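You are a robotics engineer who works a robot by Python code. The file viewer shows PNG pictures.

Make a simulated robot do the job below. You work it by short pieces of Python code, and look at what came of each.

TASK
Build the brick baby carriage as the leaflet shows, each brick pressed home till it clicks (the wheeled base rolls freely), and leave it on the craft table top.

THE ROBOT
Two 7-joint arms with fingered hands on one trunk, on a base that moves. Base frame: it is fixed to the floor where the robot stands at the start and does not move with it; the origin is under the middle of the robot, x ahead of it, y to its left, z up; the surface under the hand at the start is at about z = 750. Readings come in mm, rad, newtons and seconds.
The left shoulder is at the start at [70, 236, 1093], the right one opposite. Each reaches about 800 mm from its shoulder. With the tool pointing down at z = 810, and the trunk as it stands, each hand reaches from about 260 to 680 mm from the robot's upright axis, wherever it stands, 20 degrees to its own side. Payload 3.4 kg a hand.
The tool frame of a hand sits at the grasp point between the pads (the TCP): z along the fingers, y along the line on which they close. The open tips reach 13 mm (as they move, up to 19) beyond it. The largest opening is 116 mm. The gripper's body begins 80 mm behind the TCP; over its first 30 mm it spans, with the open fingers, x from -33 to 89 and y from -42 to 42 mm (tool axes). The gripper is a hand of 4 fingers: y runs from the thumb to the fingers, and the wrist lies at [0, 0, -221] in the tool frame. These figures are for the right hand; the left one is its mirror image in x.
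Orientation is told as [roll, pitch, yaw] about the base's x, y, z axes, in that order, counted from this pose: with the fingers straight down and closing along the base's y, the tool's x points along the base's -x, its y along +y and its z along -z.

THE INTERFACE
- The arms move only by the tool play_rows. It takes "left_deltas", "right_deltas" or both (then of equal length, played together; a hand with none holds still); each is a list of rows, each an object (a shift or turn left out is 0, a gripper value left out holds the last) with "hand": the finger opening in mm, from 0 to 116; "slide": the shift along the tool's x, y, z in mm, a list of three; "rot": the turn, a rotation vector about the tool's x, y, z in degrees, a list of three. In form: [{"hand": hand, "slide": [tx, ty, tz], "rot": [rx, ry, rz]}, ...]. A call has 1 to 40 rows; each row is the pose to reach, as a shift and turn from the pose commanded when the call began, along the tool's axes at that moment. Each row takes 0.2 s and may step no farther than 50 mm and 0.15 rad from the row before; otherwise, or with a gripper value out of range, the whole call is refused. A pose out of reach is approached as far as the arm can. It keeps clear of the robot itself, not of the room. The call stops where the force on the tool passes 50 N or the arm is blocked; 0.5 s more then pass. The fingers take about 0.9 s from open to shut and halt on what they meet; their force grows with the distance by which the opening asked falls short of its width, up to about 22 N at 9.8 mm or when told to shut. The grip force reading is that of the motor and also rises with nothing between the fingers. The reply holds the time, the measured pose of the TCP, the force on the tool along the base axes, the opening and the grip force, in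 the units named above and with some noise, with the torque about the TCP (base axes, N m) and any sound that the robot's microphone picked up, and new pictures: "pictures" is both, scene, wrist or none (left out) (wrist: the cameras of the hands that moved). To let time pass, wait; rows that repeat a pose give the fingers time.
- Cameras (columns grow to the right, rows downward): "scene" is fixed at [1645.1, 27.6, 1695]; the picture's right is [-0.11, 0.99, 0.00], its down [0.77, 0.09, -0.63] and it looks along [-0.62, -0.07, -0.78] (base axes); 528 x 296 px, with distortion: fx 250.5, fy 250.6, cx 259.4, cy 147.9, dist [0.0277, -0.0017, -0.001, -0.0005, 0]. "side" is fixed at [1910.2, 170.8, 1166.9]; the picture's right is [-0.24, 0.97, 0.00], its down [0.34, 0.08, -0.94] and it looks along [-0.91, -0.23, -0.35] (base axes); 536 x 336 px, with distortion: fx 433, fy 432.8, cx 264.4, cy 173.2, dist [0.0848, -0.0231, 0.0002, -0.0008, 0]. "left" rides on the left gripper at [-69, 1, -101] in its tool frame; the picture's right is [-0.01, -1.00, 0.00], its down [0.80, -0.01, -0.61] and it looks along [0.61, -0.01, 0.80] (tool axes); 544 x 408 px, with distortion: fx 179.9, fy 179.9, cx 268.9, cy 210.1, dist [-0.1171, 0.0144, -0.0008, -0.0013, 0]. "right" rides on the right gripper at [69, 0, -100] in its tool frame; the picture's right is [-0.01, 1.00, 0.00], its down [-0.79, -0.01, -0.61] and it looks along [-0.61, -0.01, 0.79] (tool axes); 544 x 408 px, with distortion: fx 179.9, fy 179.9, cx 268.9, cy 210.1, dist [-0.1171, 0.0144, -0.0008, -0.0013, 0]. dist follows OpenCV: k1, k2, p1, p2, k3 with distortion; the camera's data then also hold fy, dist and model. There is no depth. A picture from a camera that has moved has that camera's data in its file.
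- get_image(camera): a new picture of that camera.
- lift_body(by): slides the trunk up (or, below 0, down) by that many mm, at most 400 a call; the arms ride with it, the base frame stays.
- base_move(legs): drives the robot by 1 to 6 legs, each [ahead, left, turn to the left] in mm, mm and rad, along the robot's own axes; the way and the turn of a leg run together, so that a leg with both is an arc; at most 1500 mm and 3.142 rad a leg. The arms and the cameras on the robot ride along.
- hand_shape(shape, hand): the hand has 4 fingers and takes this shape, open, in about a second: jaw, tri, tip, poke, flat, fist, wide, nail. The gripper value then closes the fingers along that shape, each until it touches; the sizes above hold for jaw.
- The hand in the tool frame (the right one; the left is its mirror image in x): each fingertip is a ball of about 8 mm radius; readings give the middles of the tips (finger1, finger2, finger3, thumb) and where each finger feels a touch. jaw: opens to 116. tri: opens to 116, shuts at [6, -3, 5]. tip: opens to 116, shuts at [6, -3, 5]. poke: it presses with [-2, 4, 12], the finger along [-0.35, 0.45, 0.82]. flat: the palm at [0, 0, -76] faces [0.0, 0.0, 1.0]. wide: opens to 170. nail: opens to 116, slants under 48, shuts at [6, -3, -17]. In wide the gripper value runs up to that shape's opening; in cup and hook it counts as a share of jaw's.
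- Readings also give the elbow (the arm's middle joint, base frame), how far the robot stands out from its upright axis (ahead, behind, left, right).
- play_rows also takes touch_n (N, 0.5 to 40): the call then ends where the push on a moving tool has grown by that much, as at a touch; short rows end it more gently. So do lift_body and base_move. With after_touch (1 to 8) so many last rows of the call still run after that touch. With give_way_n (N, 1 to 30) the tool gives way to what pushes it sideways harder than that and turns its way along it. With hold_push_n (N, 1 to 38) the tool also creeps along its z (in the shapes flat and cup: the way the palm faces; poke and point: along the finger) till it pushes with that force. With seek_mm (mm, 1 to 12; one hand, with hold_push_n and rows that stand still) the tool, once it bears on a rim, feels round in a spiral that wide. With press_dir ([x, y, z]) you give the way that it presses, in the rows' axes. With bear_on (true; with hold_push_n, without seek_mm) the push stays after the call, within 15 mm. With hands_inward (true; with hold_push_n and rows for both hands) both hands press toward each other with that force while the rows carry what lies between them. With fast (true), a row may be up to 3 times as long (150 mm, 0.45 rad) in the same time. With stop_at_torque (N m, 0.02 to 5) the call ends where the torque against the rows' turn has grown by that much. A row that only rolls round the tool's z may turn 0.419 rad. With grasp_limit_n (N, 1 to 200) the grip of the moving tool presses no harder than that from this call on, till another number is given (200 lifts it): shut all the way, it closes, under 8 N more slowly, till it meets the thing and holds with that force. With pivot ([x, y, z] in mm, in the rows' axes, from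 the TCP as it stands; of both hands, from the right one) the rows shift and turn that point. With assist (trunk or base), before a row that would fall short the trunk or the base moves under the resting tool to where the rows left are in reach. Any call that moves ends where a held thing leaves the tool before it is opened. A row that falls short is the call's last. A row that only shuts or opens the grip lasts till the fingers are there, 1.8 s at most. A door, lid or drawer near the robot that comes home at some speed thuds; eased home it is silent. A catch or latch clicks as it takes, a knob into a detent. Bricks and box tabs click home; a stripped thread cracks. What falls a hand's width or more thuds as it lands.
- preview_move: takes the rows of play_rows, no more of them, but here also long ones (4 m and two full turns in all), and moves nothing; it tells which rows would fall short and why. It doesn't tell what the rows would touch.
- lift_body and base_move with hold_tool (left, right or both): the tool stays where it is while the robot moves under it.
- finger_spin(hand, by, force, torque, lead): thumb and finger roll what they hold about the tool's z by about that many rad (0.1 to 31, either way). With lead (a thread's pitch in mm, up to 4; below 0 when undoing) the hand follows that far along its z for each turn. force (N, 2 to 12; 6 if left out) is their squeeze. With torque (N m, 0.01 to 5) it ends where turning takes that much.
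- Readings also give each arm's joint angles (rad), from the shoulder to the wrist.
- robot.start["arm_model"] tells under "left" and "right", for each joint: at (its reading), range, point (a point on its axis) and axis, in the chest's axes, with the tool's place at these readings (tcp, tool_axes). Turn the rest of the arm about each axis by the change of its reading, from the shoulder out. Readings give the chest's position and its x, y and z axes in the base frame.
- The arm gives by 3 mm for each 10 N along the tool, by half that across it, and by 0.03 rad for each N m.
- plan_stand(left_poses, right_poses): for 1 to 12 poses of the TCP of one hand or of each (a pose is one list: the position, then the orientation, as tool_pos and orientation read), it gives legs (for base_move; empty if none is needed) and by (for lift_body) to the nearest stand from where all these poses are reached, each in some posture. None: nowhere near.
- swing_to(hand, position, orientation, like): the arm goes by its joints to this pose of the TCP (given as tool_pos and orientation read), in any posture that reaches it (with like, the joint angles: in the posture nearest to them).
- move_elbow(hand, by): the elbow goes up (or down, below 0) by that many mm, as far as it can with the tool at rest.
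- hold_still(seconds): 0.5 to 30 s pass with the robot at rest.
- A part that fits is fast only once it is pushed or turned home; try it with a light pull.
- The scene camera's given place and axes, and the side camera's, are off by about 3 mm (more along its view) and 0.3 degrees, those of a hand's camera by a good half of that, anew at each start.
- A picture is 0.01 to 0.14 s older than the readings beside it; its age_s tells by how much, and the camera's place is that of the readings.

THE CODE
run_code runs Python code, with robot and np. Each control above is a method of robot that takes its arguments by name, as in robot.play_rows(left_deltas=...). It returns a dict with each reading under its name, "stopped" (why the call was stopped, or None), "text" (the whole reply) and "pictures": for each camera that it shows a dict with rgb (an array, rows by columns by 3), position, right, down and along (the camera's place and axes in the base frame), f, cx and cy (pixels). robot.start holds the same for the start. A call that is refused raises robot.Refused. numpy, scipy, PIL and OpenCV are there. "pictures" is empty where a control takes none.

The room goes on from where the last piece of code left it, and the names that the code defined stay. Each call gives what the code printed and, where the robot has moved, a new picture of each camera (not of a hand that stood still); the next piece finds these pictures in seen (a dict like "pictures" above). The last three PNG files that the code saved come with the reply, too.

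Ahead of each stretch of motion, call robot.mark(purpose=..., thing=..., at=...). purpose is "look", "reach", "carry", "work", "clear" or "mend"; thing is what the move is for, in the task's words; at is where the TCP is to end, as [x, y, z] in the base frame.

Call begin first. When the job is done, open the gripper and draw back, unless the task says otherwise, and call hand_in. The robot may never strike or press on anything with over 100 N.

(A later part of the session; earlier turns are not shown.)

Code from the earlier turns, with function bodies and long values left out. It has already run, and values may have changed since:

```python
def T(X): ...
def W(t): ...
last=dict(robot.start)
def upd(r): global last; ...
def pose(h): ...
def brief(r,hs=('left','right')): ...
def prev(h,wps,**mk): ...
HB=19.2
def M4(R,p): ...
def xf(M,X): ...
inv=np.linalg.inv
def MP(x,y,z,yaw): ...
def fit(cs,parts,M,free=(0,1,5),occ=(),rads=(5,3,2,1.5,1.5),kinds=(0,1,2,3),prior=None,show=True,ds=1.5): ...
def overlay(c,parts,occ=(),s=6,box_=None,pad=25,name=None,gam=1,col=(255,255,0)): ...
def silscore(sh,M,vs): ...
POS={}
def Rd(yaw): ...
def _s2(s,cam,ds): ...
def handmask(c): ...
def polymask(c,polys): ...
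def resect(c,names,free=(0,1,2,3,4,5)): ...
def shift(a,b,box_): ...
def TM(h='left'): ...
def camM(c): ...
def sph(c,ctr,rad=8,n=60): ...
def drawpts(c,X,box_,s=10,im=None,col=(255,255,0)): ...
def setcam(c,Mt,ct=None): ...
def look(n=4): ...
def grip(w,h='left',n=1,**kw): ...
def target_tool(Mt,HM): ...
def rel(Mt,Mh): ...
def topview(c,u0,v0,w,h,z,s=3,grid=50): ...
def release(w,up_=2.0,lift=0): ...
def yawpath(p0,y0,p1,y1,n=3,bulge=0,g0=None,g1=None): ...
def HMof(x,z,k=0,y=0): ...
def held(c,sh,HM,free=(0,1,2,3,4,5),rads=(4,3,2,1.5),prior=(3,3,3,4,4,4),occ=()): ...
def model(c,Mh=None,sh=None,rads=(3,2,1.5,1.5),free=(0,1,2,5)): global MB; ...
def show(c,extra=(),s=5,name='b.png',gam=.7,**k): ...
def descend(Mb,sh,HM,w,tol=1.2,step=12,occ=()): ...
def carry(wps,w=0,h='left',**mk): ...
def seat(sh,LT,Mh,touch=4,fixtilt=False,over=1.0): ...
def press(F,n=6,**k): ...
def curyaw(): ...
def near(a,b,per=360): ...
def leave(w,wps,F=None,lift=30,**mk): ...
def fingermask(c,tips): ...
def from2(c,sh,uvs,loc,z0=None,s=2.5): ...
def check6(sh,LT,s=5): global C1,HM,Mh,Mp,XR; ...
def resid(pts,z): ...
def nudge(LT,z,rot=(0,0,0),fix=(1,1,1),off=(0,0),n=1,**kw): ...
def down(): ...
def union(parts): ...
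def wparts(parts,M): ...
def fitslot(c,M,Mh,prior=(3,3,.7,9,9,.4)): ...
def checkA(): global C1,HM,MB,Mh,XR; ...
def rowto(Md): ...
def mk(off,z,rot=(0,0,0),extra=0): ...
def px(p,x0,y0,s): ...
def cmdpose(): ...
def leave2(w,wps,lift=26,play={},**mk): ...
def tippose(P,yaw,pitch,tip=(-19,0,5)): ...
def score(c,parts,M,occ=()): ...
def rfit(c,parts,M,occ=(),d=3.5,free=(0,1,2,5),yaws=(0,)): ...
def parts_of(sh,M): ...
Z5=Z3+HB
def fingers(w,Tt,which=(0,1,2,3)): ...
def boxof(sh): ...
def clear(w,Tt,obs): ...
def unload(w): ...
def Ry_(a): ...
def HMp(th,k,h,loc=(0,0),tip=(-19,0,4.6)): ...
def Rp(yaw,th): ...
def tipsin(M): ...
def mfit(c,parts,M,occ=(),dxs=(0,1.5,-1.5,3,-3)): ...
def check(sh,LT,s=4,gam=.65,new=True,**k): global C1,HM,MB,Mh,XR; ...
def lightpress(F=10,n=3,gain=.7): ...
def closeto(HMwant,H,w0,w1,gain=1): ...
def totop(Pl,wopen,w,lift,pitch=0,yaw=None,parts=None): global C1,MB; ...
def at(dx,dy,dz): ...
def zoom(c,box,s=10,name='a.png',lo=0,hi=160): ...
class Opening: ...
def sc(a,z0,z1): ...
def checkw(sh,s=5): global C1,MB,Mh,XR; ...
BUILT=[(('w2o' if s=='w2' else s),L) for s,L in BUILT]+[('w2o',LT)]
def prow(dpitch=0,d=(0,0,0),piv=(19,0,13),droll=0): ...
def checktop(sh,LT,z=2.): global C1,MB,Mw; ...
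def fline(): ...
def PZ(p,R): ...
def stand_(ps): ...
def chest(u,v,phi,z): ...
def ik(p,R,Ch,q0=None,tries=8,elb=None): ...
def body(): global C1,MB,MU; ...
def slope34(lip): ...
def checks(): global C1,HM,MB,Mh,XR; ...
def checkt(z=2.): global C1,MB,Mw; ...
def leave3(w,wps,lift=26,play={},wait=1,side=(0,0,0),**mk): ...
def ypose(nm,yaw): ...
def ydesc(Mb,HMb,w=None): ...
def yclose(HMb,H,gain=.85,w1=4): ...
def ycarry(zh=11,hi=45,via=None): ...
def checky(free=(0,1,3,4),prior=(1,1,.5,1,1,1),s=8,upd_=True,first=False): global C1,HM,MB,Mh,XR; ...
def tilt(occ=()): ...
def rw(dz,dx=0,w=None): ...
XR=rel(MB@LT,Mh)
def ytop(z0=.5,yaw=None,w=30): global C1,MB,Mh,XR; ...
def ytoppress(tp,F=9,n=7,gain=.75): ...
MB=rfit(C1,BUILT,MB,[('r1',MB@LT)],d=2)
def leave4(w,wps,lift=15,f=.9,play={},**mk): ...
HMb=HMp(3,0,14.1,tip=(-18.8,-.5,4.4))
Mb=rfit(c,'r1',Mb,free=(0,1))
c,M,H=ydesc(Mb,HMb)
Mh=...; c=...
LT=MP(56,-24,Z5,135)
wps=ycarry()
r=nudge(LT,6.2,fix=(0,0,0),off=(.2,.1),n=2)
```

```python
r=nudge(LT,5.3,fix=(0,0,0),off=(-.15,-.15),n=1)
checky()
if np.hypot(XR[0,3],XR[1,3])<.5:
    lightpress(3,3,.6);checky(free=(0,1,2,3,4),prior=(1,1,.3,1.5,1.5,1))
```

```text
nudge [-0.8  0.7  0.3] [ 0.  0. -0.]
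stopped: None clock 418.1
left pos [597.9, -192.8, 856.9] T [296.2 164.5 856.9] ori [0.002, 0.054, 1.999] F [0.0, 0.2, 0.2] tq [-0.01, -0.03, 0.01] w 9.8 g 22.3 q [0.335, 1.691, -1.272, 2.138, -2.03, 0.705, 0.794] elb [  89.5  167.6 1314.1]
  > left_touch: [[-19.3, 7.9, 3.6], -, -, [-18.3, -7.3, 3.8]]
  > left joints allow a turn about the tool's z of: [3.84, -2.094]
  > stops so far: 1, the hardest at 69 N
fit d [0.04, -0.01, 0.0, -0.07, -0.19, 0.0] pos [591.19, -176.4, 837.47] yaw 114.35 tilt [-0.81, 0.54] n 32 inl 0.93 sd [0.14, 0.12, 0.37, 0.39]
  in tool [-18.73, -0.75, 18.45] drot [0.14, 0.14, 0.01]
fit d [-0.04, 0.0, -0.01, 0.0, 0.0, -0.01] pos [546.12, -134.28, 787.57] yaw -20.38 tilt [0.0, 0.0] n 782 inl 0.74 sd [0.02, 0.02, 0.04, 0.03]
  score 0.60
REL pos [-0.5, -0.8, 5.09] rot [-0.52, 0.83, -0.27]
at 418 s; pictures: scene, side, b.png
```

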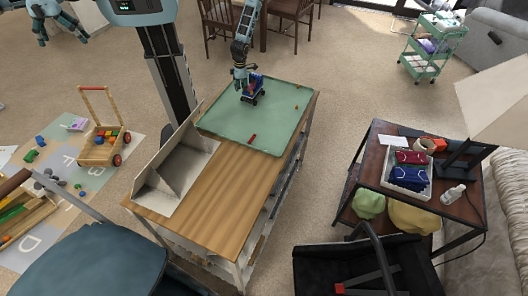

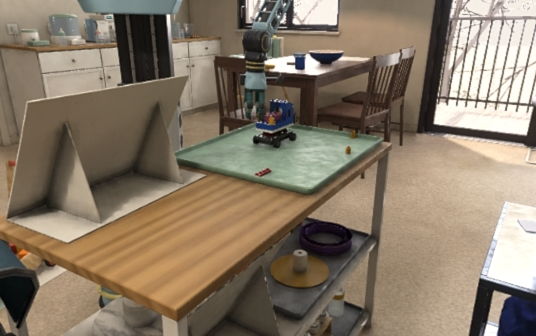

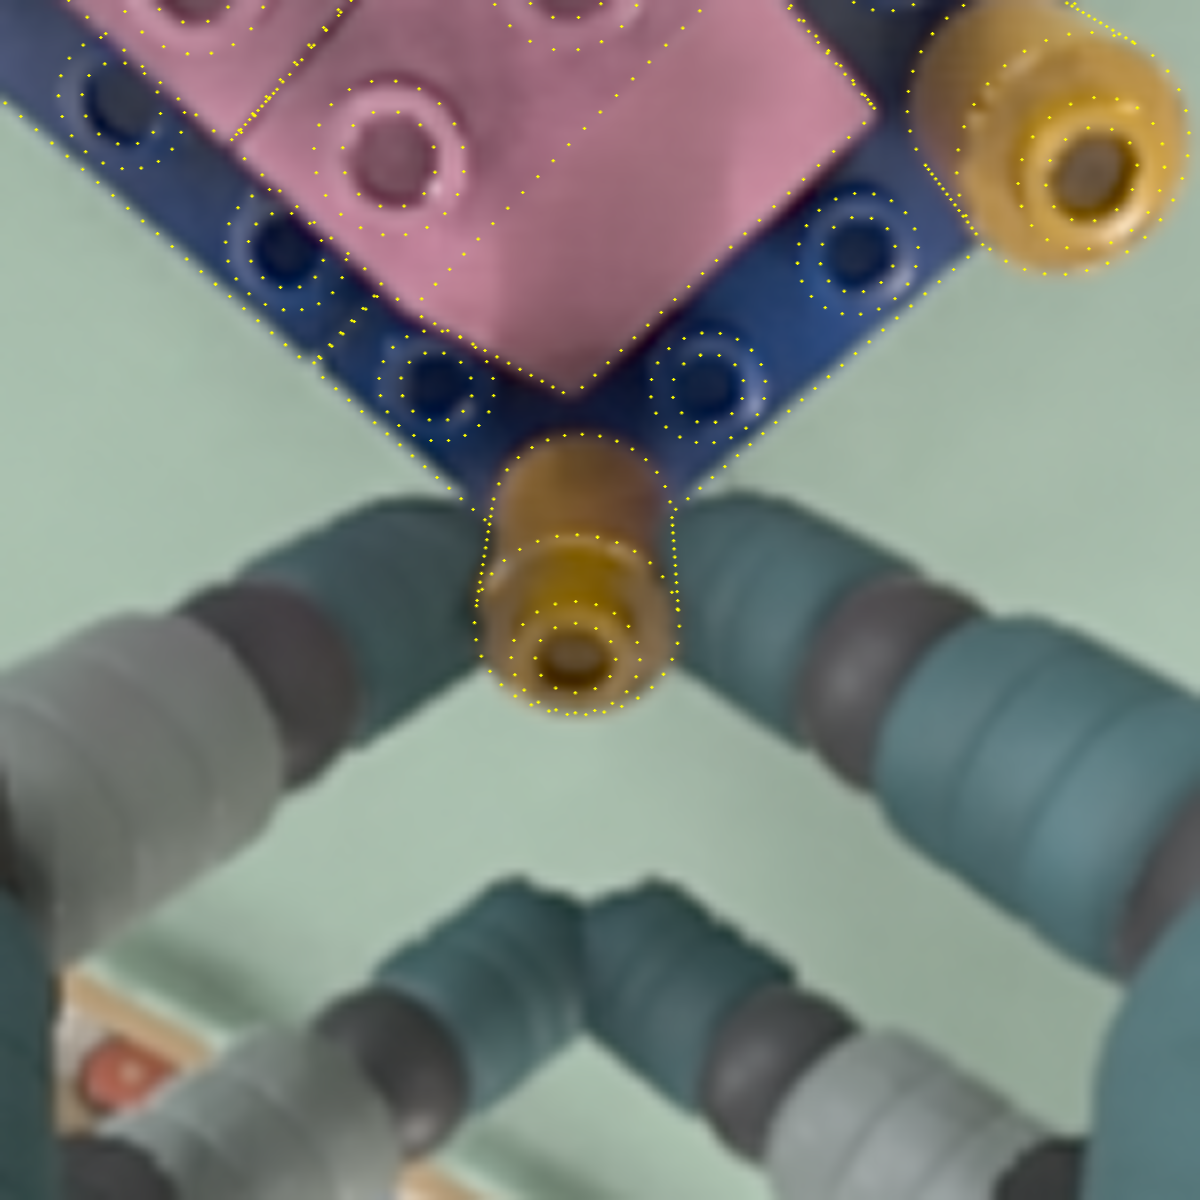

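```python
r=nudge(LT,4.3,fix=(0,0,0),off=(-.15,-.3),n=1)
checky()
```

```text
nudge [-0.4  0.5  0.8] [ 0.  0. -0.]
stopped: None clock 419.0
left pos [596.7, -191.9, 856.5] T [294.8 165.  856.5] ori [0.002, 0.054, 1.999] F [0.7, -0.5, -0.4] tq [0.01, -0.01, 0.02] w 9.8 g 22.2 q [0.332, 1.689, -1.274, 2.136, -2.033, 0.702, 0.796] elb [  89.5  167.6 1314.1]
  > left_touch: [[-18.6, 7.9, 3.8], -, -, [-18.7, -7.9, 3.7]]
  > left joints allow a turn about the tool's z of: [3.84, -2.094]
  > stops so far: 1, the hardest at 69 N
fit d [0.03, 0.01, 0.0, 0.03, -0.04, 0.0] pos [590.03, -175.49, 837.07] yaw 114.35 tilt [-0.86, 0.51] n 32 inl 0.93 sd [0.13, 0.12, 0.37, 0.39]
  in tool [-18.73, -0.78, 18.45] drot [0.05, -0.01, 0.0]
fit d [-0.04, 0.01, 0.01, 0.0, 0.0, -0.01] pos [546.14, -133.49, 788.38] yaw -20.36 tilt [0.0, 0.0] n 779 inl 0.76 sd [0.02, 0.02, 0.04, 0.03]
  score 0.61
REL pos [0.1, 0.24, 3.89] rot [-0.57, 0.82, -0.29]
at 419 s; pictures: scene, side, b.png
```

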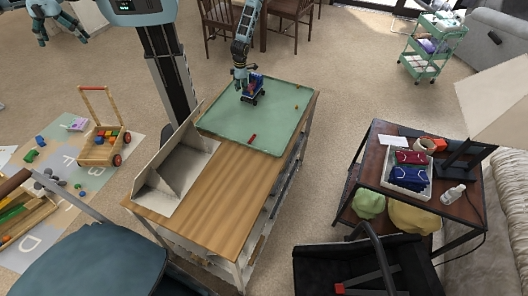

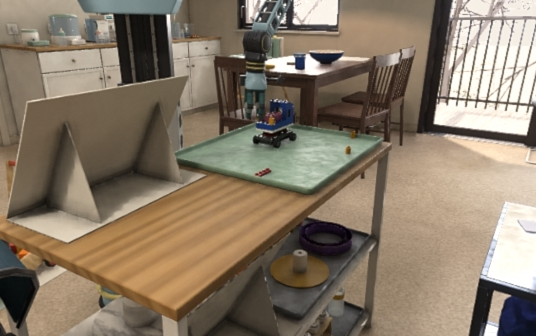

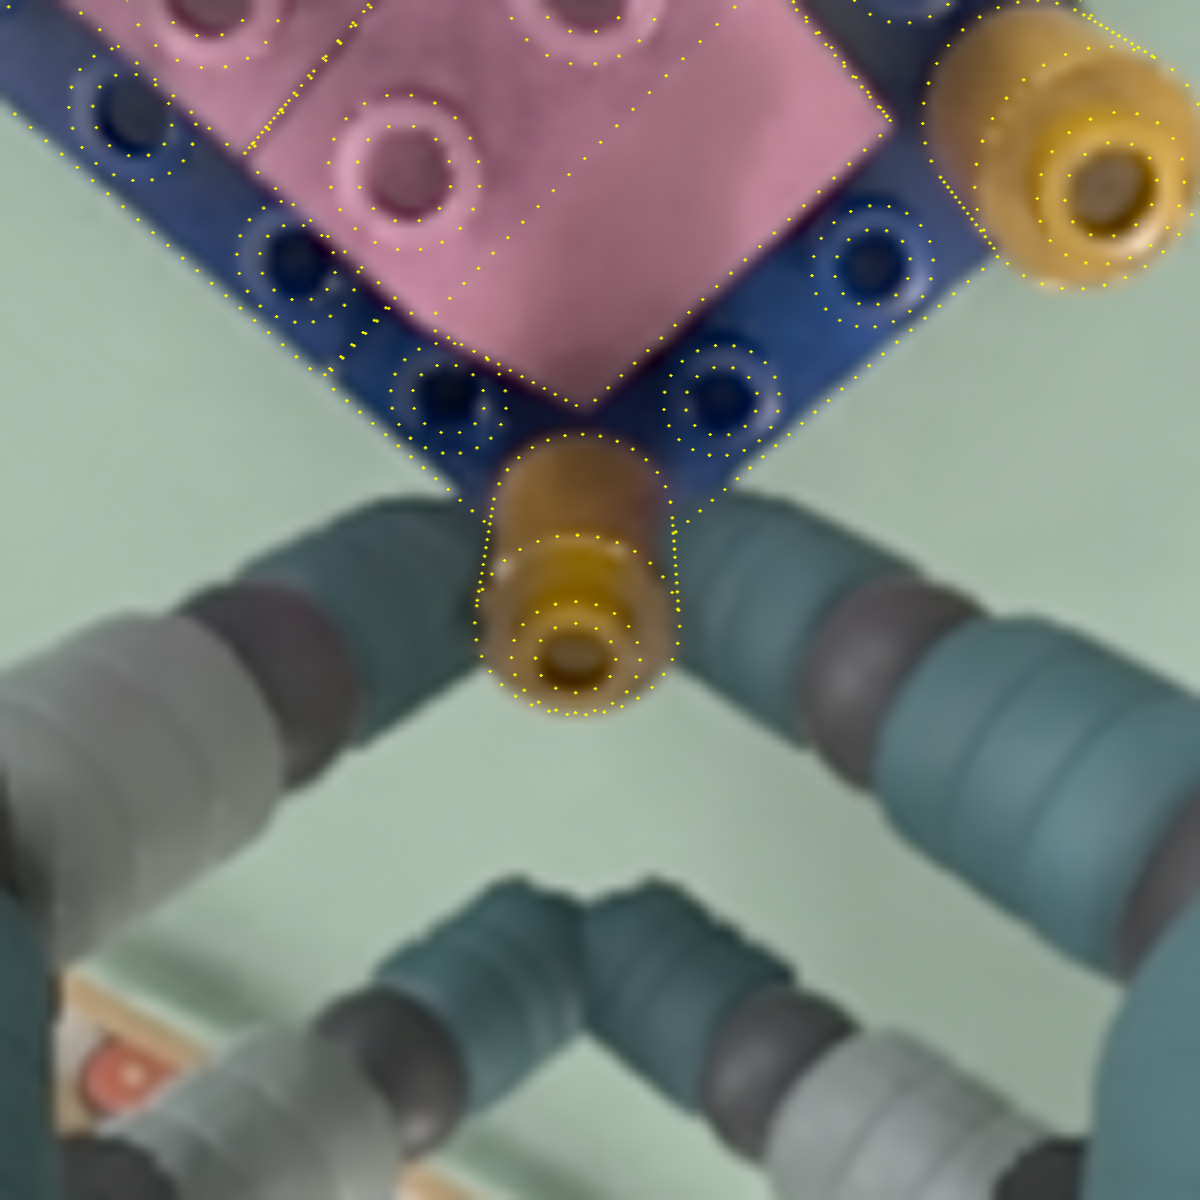

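```python
robot.mark(purpose='work',thing='yellow round brick',at=[float(x) for x in at(0,0,0)[0]])
ok=press(9,11,press_dir=down())
checky(free=(0,1,2,3,4),prior=(1,1,.8,2.5,2.5,1));fline();M6=tilt([('r1',Mh)]);print(tipsin(MB@LT))
```

```text
stopped: None clock 421.4
left pos [597.1, -192.3, 853.3] T [295.3 164.8 853.3] ori [-0.002, 0.047, 1.996] F [0.9, 1.9, 8.5] tq [0.13, 0.09, 0.01] w 10.2 g 21.8 q [0.33, 1.679, -1.274, 2.126, -2.044, 0.705, 0.801] elb [  93.   164.9 1306.7]
  > left_mean force: [0.29, 1.01, 6.98]
  > left_touch: [[-19.1, 7.0, 4.0], -, -, [-19.6, -8.0, 3.7]]
  > right_mean force: [0.0, 0.01, -0.12]
  > left joints allow a turn about the tool's z of: [3.84, -2.094]
  > stops so far: 1, the hardest at 69 N
[[-19.1, 12.1, 4.4], [19.2, 3.6, 2.9], [18.8, -6.2, 3.1], [-18.5, -13.3, 3.3]]
fit d [0.62, -0.67, 0.19, -2.73, -1.06, 0.0] pos [591.1, -176.38, 834.18] yaw 114.19 tilt [-1.96, 2.77] n 31 inl 0.75 sd [0.2, 0.27, 0.35, 0.68, 0.59]
  in tool [-17.86, -1.07, 18.3] drot [-0.16, 2.92, -0.01]
fit d [-0.02, -0.0, -0.04, 0.0, 0.0, -0.0] pos [546.95, -134.79, 787.87] yaw -20.38 tilt [0.0, 0.0] n 758 inl 0.67 sd [0.02, 0.02, 0.04, 0.03]
  score 0.55
REL pos [0.36, -0.19, 1.5] rot [-0.64, 3.34, -0.41]
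F carriage [0.2 2.1 8.5] line at TCP height x 51.8 y -25.8
carriage tilt [ 0.4  0.4 -0.2]
[[  2.3  13.   15.3]
 [-35.9   4.7  18.6]
 [-35.6  -5.1  18.4]
 [  1.7 -12.4  16.5]]
at 422 s; pictures: scene, side, b.png
```

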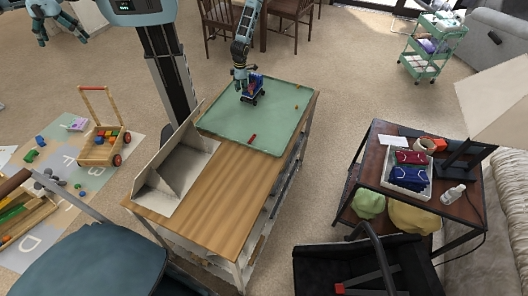

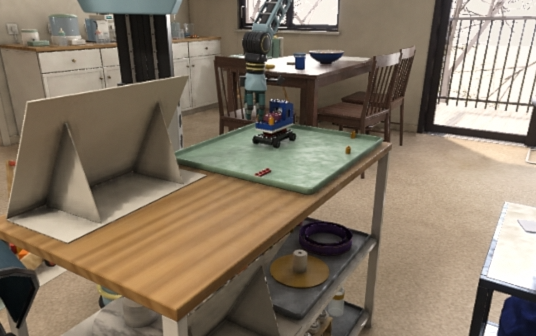

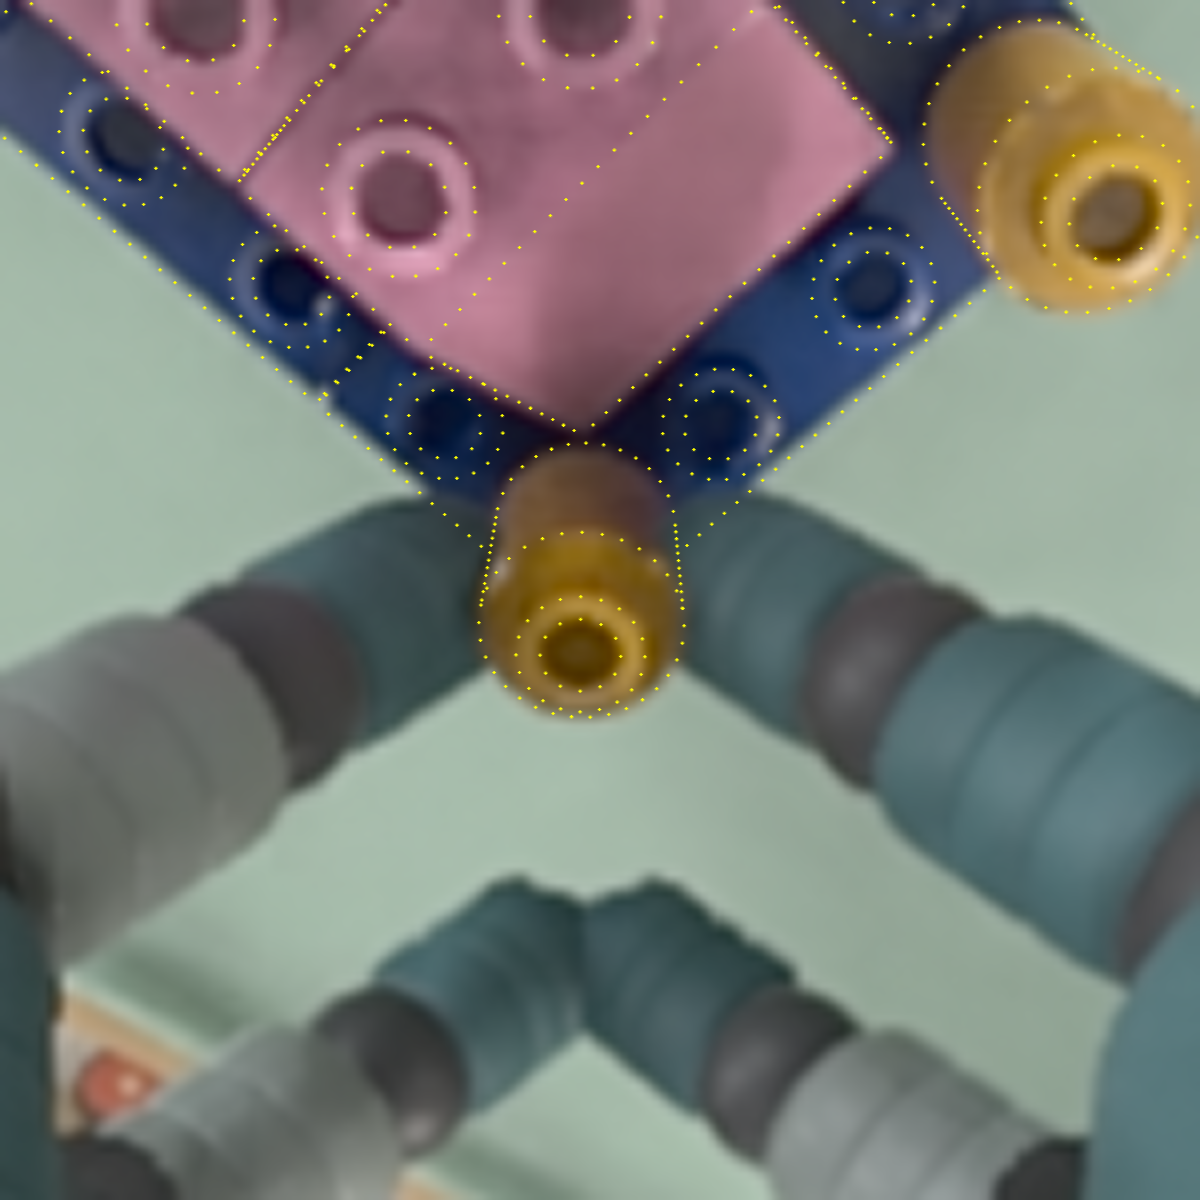

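```python
sl=(pose('left')[1].T@((MB@LT)[:3,:3]@np.array([-.6,-.2,0]))).tolist()
r=upd(robot.play_rows(left_deltas=[{'slide':sl}]*7,hold_push_n=11,press_dir=down()));brief(r,('left',))
checky(free=(0,1,2,3,4),prior=(1,1,.8,2.5,2.5,1));fline();M6=tilt([('r1',Mh)]);print(tipsin(MB@LT))
```

```text
stopped: None clock 423.3
left pos [597.8, -193.4, 849.9] T [296.3 163.9 849.9] ori [0.0, 0.047, 1.998] F [-0.3, -1.5, 9.1] tq [0.12, 0.08, 0.02] w 10.2 g 22.2 q [0.326, 1.665, -1.276, 2.115, -2.053, 0.703, 0.806] elb [  93.4  167.2 1306.7]
  > left_mean force: [-0.02, -0.54, 6.69]
  > left_touch: [[-18.9, 7.4, 3.9], -, -, [-18.6, -8.2, 4.0]]
  > right_mean force: [0.08, -0.11, 0.01]
  > left joints allow a turn about the tool's z of: [3.84, -2.094]
  > heard: click
  > stops so far: 1, the hardest at 69 N
fit d [-0.31, 0.21, 0.01, 2.14, 1.31, 0.0] pos [591.43, -177.3, 830.78] yaw 114.32 tilt [-0.56, 0.68] n 32 inl 0.92 sd [0.2, 0.21, 0.34, 0.54, 0.61]
  in tool [-18.18, -0.87, 18.28] drot [-0.3, -2.49, -0.01]
fit d [-0.05, 0.02, -0.06, 0.0, 0.0, -0.03] pos [546.66, -134.3, 788.22] yaw -20.25 tilt [0.0, 0.0] n 734 inl 0.68 sd [0.02, 0.01, 0.04, 0.03]
  score 0.57
REL pos [-1.22, -0.03, -2.23] rot [-0.22, 0.85, -0.43]
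F carriage [ 0.2 -1.5  9.1] line at TCP height x 55.6 y -28.4
carriage tilt [ 0.4  0.3 -0.2]
[[  0.4  12.9  11.6]
 [-37.8   4.6  14.9]
 [-37.5  -5.2  14.7]
 [ -0.3 -12.5  12.7]]
at 423 s; pictures: scene, left, side, b.png
```

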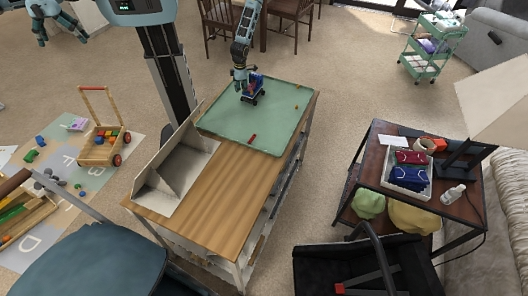

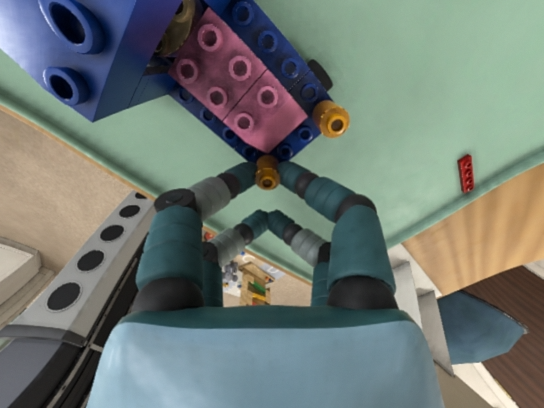

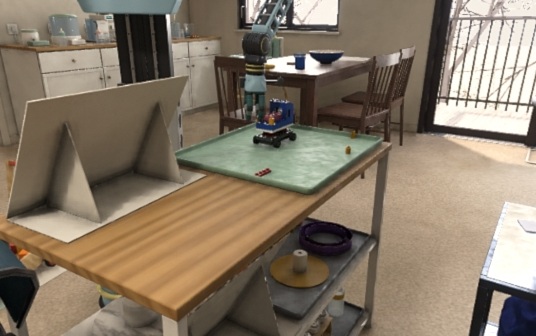

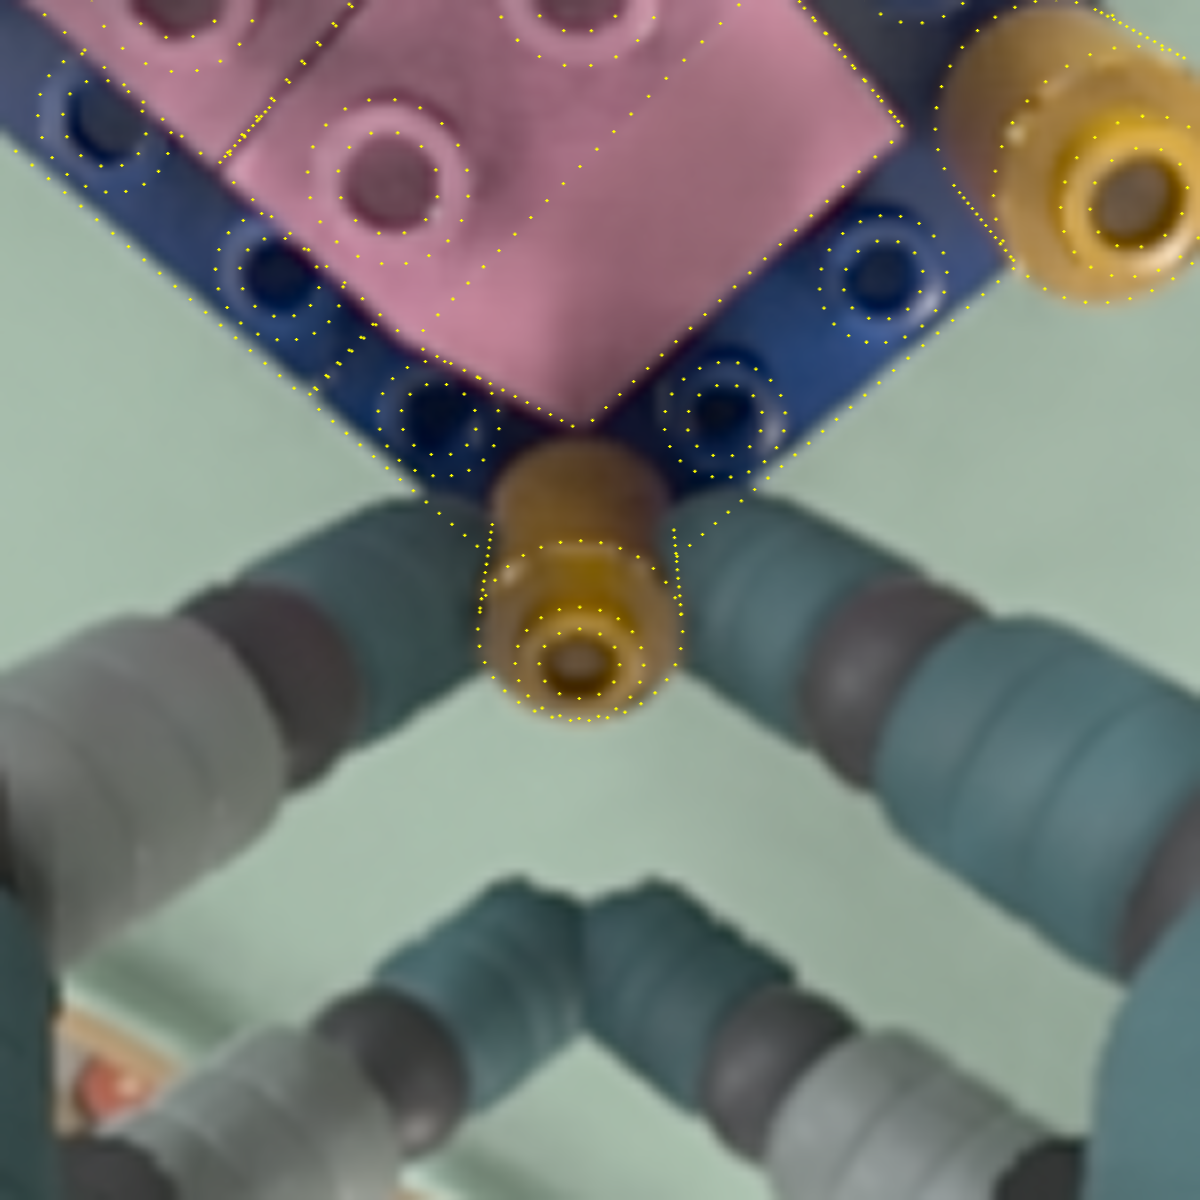

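```python
BUILT.append(('r1',LT.copy()));MB[2,3]=787.5
Mb=ypose('yelD',114.5);HMb=HMp(3,0,13.,tip=(-18.8,-.5,4.4))
pg,Rg=target_tool(Mb,HMb);pm,Rm=pose('left')
wps=[(pm+(pg-pm)*[.02,.02,0]+[0,0,42],Rg,30),(pm+(pg-pm)*[.3,.3,0]+[0,0,75],Rg,32),(pg+[0,0,30+120],Rg,32)]
wps[1]=(W([300,270,925.]),Rg,32)
prev('left',[(pm+[0,0,24],Rm)]+wps)
robot.mark(purpose='reach',thing='yellow round brick',at=[float(x) for x in pg])
r=leave4(28,wps,lift=24,step=34)
```

```text
every row is in reach
left fingertips at the last pose, as now bent (base frame): [[595.0, 108.0, 913.0], [618.0, 77.0, 917.0], [627.0, 81.0, 917.0], [618.0, 118.0, 913.0]]
stopped: None clock 428.3
left pos [613.2, 95.9, 921.4] T [220.1 443.4 921.4] ori [0.007, 0.063, 1.998] F [0.2, 0.5, -0.1] tq [0.02, 0.0, -0.01] w 32.4 g 0.0 q [0.553, 1.422, -0.965, 0.929, -1.367, 1.199, -0.452] elb [ 128.1  182.2 1259.5]
  > left joints allow a turn about the tool's z of: [2.443, -3.316]
  > stops so far: 1, the hardest at 69 N
at 428 s; pictures: scene, left, side
```

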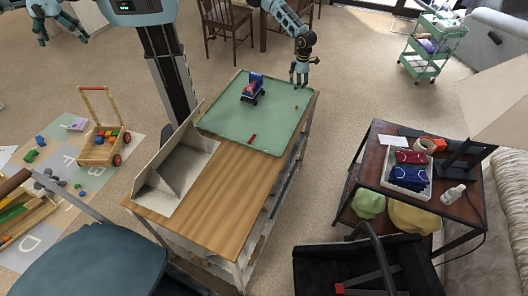

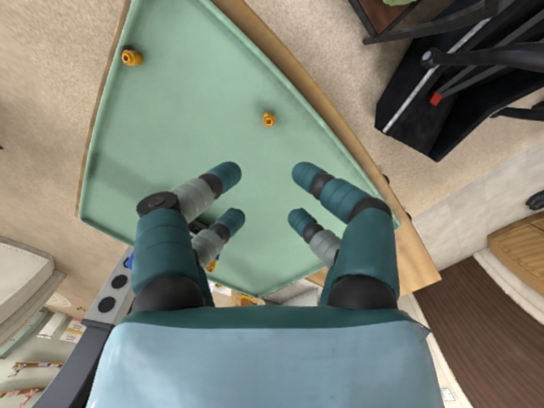

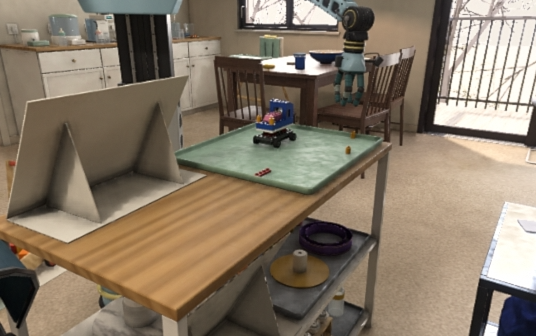

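```python
c=look();MA_=rfit(c,'r1',ypose('yelA',0),free=(0,1));POS['yelA']=MA_;print(T(MA_[:3,3]))
r=upd(robot.lift_body(by=-120));brief(r,('left',));print(last['chest position'])
c=look();Mb=rfit(c,'r1',Mb,free=(0,1));print(T(Mb[:3,3]))
HMb=HMp(3,0,13.,loc=(0,0),tip=(-18.2,-.5,4.4))
c,M,H=ydesc(Mb,HMb)
overlay(c,[('r1',M)],s=12,name='a.png',gam=.8,pad=30)
```

```text
fit d [0.05, 0.01, 0.0, 0.0, 0.0, 0.0] pos [427.66, 114.03, 755.5] yaw 0.00 tilt [0.0, 0.0] n 77 inl 0.87 sd [0.15, 0.1]
score 0.74
[ 38.2 402.4 755.5]
stopped: None clock 430.3
left pos [613.6, 96.1, 802.1] T [220.4 443.8 802.1] ori [0.007, 0.063, 1.998] F [0.2, -0.1, -0.9] tq [-0.02, -0.03, 0.02] w 32.4 g 0.1 q [0.593, 1.435, -1.014, 0.941, -1.353, 1.197, -0.445] elb [ 128.7  183.4 1139.5]
  > stops so far: 1, the hardest at 69 N
[477.4, -637.9, 1181.5]
fit d [-0.02, 0.03, 0.0, 0.0, 0.0, 0.0] pos [608.01, 111.9, 755.5] yaw 114.50 tilt [0.0, 0.0] n 76 inl 0.67 sd [0.07, 0.1]
score 0.64
[210.1 457.  755.5]
stopped: None clock 431.6
left pos [615.8, 95.5, 773.1] T [222.7 443.9 773.1] ori [-0.002, 0.052, 1.999] F [0.6, -0.1, -0.3] tq [-0.05, -0.01, 0.02] w 32.4 g 0.0 q [0.571, 1.37, -1.026, 0.88, -1.358, 1.138, -0.466] elb [ 136.6  183.7 1121.5]
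  > left joints allow a turn about the tool's z of: [2.443, -3.491]
  > stops so far: 1, the hardest at 69 N
fit d [1.15, -0.54, 0.0, 0.0, 0.0, 0.0] pos [609.15, 111.37, 755.5] yaw 114.50 tilt [0.0, 0.0] n 67 inl 0.83 sd [0.06, 0.08]
fit d [0.13, -0.32, -0.6, 0.0, 0.0, 0.0] pos [609.29, 111.04, 754.9] yaw 114.50 tilt [0.0, 0.0] n 67 inl 0.83 sd [0.13, 0.3, 0.54]
in tool [-18.1  -0.5  16.7] want [-18.9  -0.5  17.4]
[[  1.6  24.4  11.8]
 [-36.1  24.   14.5]
 [-36.4 -23.3  14.8]
 [  1.6 -23.6  12.6]]
at 432 s; pictures: scene, right, left, side, a.png
```

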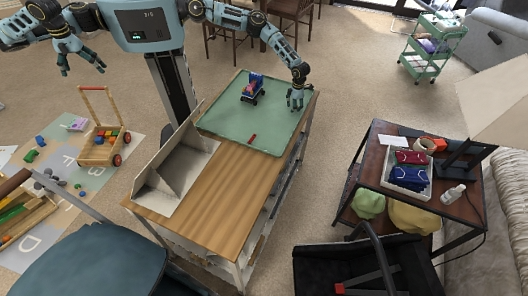

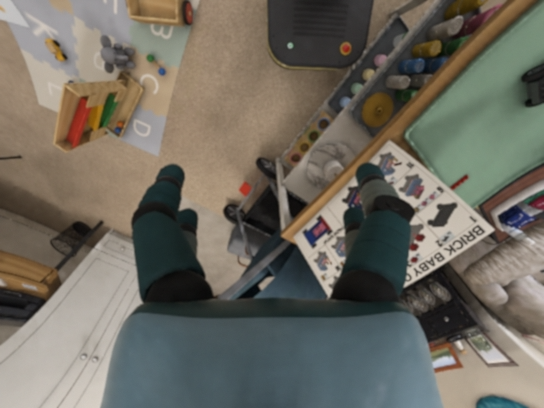

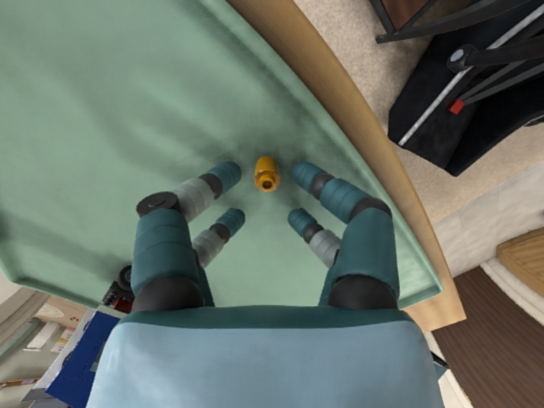

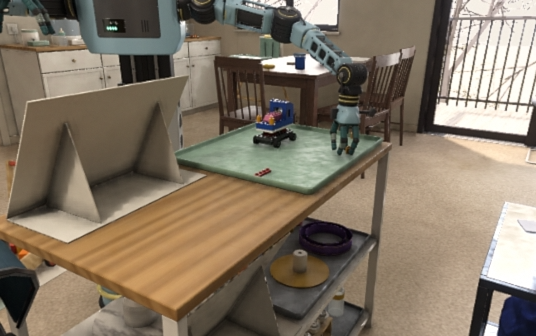

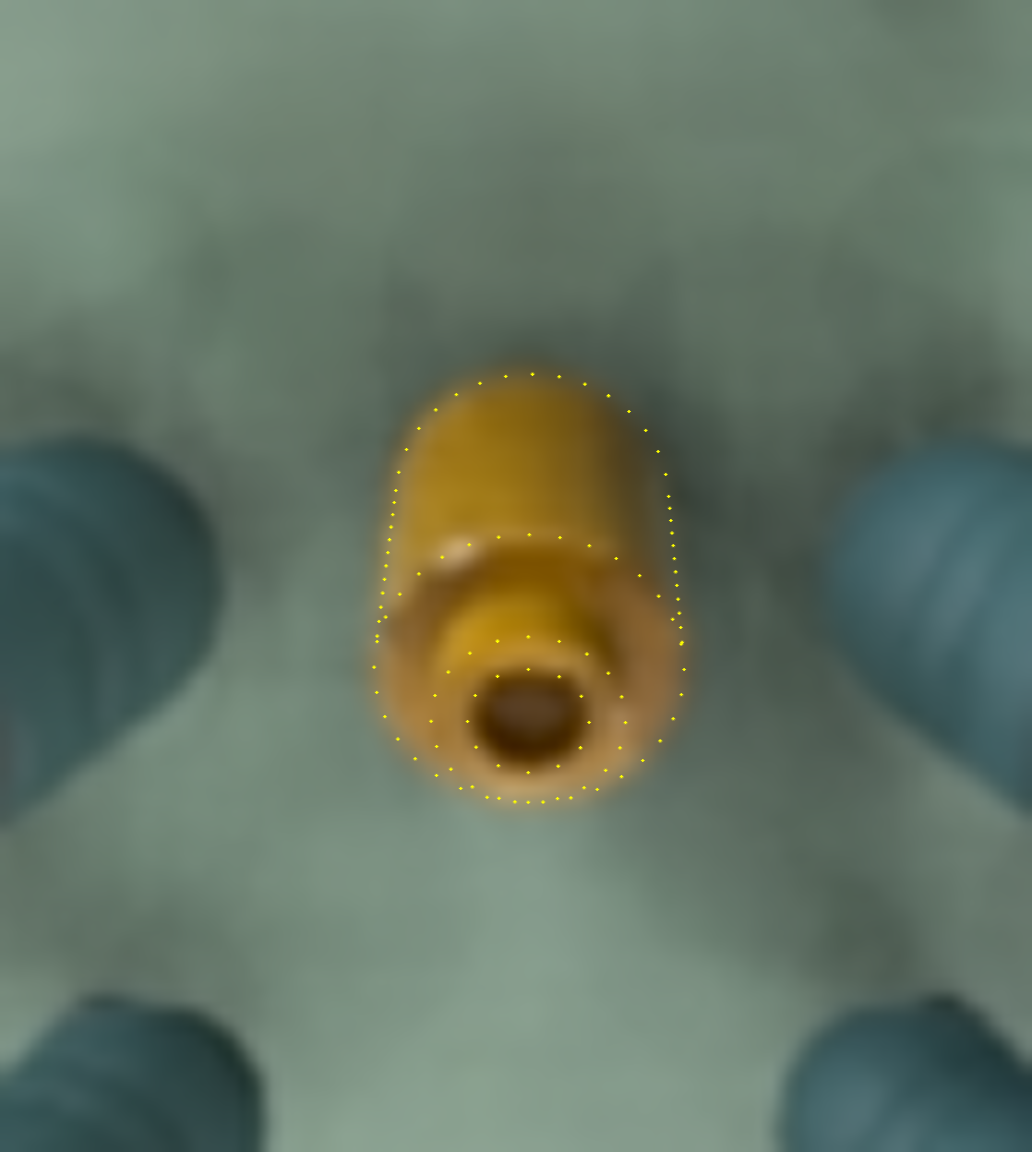

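```python
HW_=HMb.copy();HW_[2,3]=H[2,3]-.2
r=yclose(HW_,H)
def yhold(M,bias=1.5):
    c=look(8);M=M.copy();M[2,3]+=bias
    Mh=fit(c,'r1',M,free=(0,1),rads=(3,2,1.5));HM=inv(TM())@Mh;print(np.round(HM[:3,3],2));print(tipsin(Mh))
    overlay(c,[('r1',Mh)],s=14,name='a.png',gam=.8,pad=22);return Mh,HM
Mh,HM=yhold(M)
LT=MP(56,24,Z5+HB,135)
pm,Rm=pose('left');pf,Rf=at(0,0,11)
wps=[(pm+[0,0,20],Rm),(pm+(pf-pm)*[.4,.35,0]+[0,0,100],Rf),(at(6,30,26)[0],Rf),(pf+[0,0,5],Rf),(pf,Rf)]
for w_ in wps: print(np.round(xf(inv(MB),(M4(w_[1],w_[0])@HM)[:3,3]),1))
prev('left',wps,step=34)
```

```text
stopped: None clock 433.5
left pos [615.6, 95.6, 773.1] T [222.5 443.9 773.1] ori [-0.002, 0.052, 1.999] F [-1.2, -0.6, -0.1] tq [0.03, 0.01, 0.0] w 11.7 g 18.6 q [0.569, 1.37, -1.026, 0.88, -1.358, 1.136, -0.464] elb [ 136.6  183.7 1121.5]
  > left_mean force: [-0.04, -0.12, 0.09]
  > left_touch: [[-17.8, 8.4, 4.1], -, -, [-18.3, -6.8, 3.9]]
  > right_mean force: [-0.22, 0.15, 0.04]
  > left joints allow a turn about the tool's z of: [2.443, -3.491]
  > stops so far: 1, the hardest at 69 N
[[-19.5, 13.6, 4.2], [18.8, 5.0, 1.1], [18.8, -5.0, 0.3], [-19.3, -11.7, 4.0]]
fit d [-0.73, -0.57, 0.0, 0.0, 0.0, 0.0] pos [608.42, 110.8, 757.0] yaw 114.50 tilt [0.0, 0.0] n 29 inl 0.69 sd [0.13, 0.11]
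[-17.6   0.2  15.2]
[[  2.4  13.4  10.9]
 [-35.6   4.8  16. ]
 [-35.6  -5.2  16.8]
 [  2.3 -11.9  11.1]]
[-26.9 251.3 -10.5]
[  2.  171.7  69.5]
[62. 54. 90.]
[56. 24. 80.]
[56. 24. 75.]
every row is in reach
left fingertips at the last pose, as now bent (base frame): [[595.0, -136.0, 873.0], [618.0, -167.0, 878.0], [627.0, -162.0, 878.0], [618.0, -125.0, 873.0]]
at 434 s; pictures: scene, left, side, a.png
```

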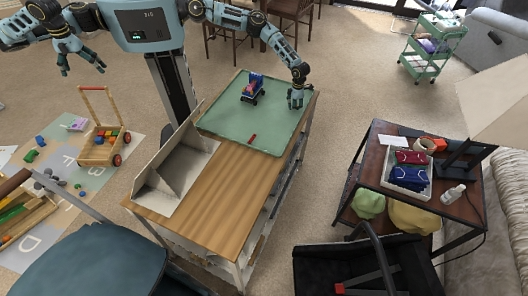

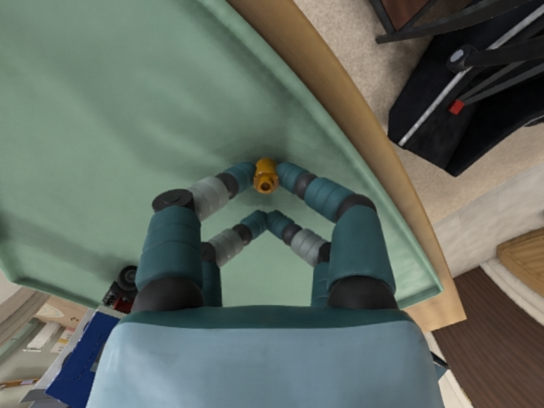

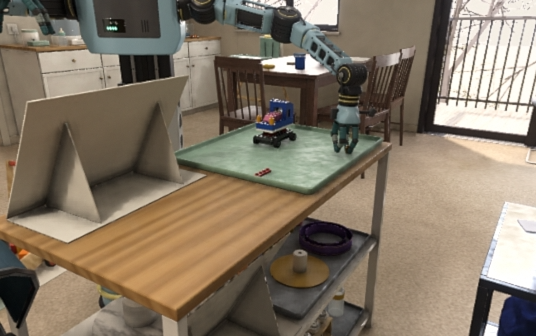

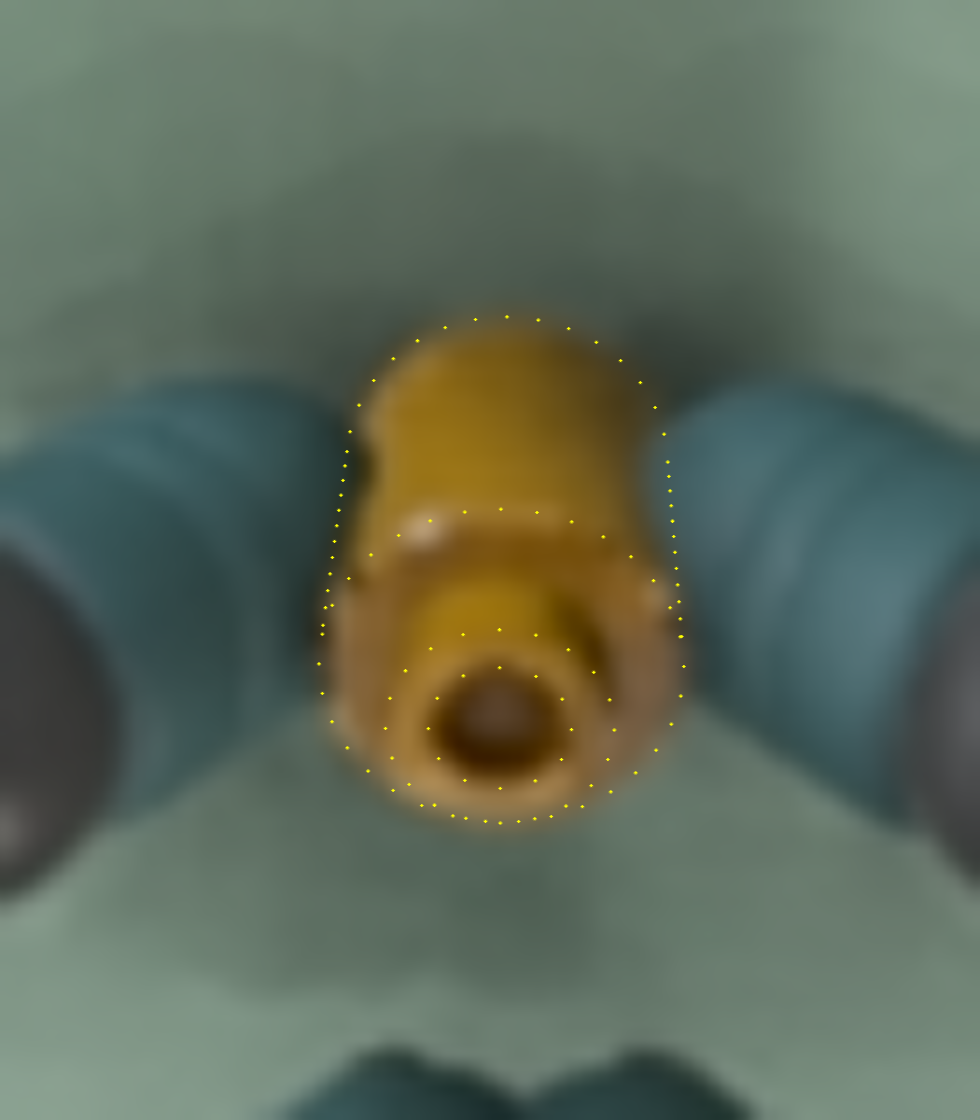

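```python
d=[2.6,.3,0]
rows=[{'hand':27.},{'hand':27.,'slide':d},{'hand':27.,'slide':d}]
r=upd(robot.play_rows(left_deltas=rows));brief(r,('left',));print(r['left_fingertips'])
c=look(8);M=Mh.copy();M=fit(c,'r1',M,free=(0,1),rads=(4,3,2,1.5));H=inv(TM())@M;print(H[:3,3],tipsin(M))
```

```text
stopped: None clock 435.0
left pos [616.4, 92.4, 771.3] T [224.2 441.1 771.3] ori [-0.003, 0.05, 1.999] F [-0.4, -0.3, -0.4] tq [-0.01, 0.01, -0.02] w 25.5 g 0.0 q [0.562, 1.381, -1.03, 0.906, -1.358, 1.129, -0.449] elb [ 134.6  182.3 1123.1]
  > left joints allow a turn about the tool's z of: [2.443, -3.316]
  > stops so far: 1, the hardest at 69 N
[[-18.3, 20.8, 3.9], [19.1, 20.9, 3.7], [18.9, -21.1, 5.2], [-19.0, -21.4, 5.0]]
fit d [-0.64, 1.32, 0.0, 0.0, 0.0, 0.0] pos [607.78, 112.12, 757.0] yaw 114.50 tilt [0.0, 0.0] n 68 inl 0.59 sd [0.07, 0.1]
[-22.2  -0.3  13.2] [[ -3.5  21.1   9.4]
 [-40.8  21.2  11.5]
 [-40.6 -20.8  10.1]
 [ -2.8 -21.1   8.4]]
at 435 s; pictures: scene, left, side
```

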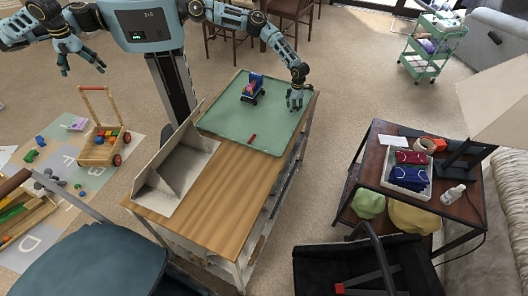

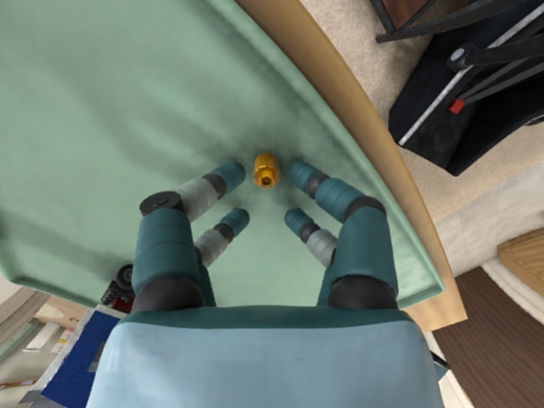

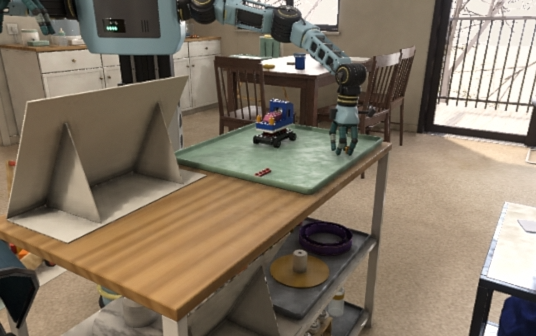

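```python
Mz=fit(c,'r1',M,free=(0,1,2),rads=(2,1.5,1.5));Hz=inv(TM())@Mz;print(Hz[:3,3])
d=[-1.7,0,-.6]
rows=[{'slide':d},{'slide':d}]
r=upd(robot.play_rows(left_deltas=rows));brief(r,('left',))
c=look(8);Mz=fit(c,'r1',Mz,free=(0,1,2),rads=(3,2,1.5,1.5));Hz=inv(TM())@Mz;print(Hz[:3,3],tipsin(Mz))
overlay(c,[('r1',Mz)],s=12,name='a.png',gam=.8,pad=30)
```

```text
fit d [0.45, -1.21, -2.67, 0.0, 0.0, 0.0] pos [608.23, 110.91, 754.33] yaw 114.50 tilt [0.0, 0.0] n 67 inl 0.81 sd [0.13, 0.31, 0.59]
[-21.1  -0.2  15.9]
stopped: None clock 435.6
left pos [615.3, 93.8, 773.9] T [222.7 442.1 773.9] ori [-0.006, 0.051, 2.0] F [0.1, 0.2, 0.2] tq [0.02, -0.02, -0.01] w 25.5 g 0.0 q [0.567, 1.375, -1.026, 0.89, -1.358, 1.136, -0.457] elb [ 136.6  182.9 1124.1]
  > left joints allow a turn about the tool's z of: [2.443, -3.316]
  > stops so far: 1, the hardest at 69 N
fit d [-0.47, -0.61, 1.62, 0.0, 0.0, 0.0] pos [607.75, 110.3, 755.95] yaw 114.50 tilt [0.0, 0.0] n 70 inl 0.79 sd [0.14, 0.31, 0.59]
[-19.    0.1  17. ] [[ -0.1  20.8  13. ]
 [-37.4  20.8  15.1]
 [-37.2 -21.2  13.8]
 [  0.6 -21.4  12.1]]
at 436 s; pictures: scene, side, a.png
```

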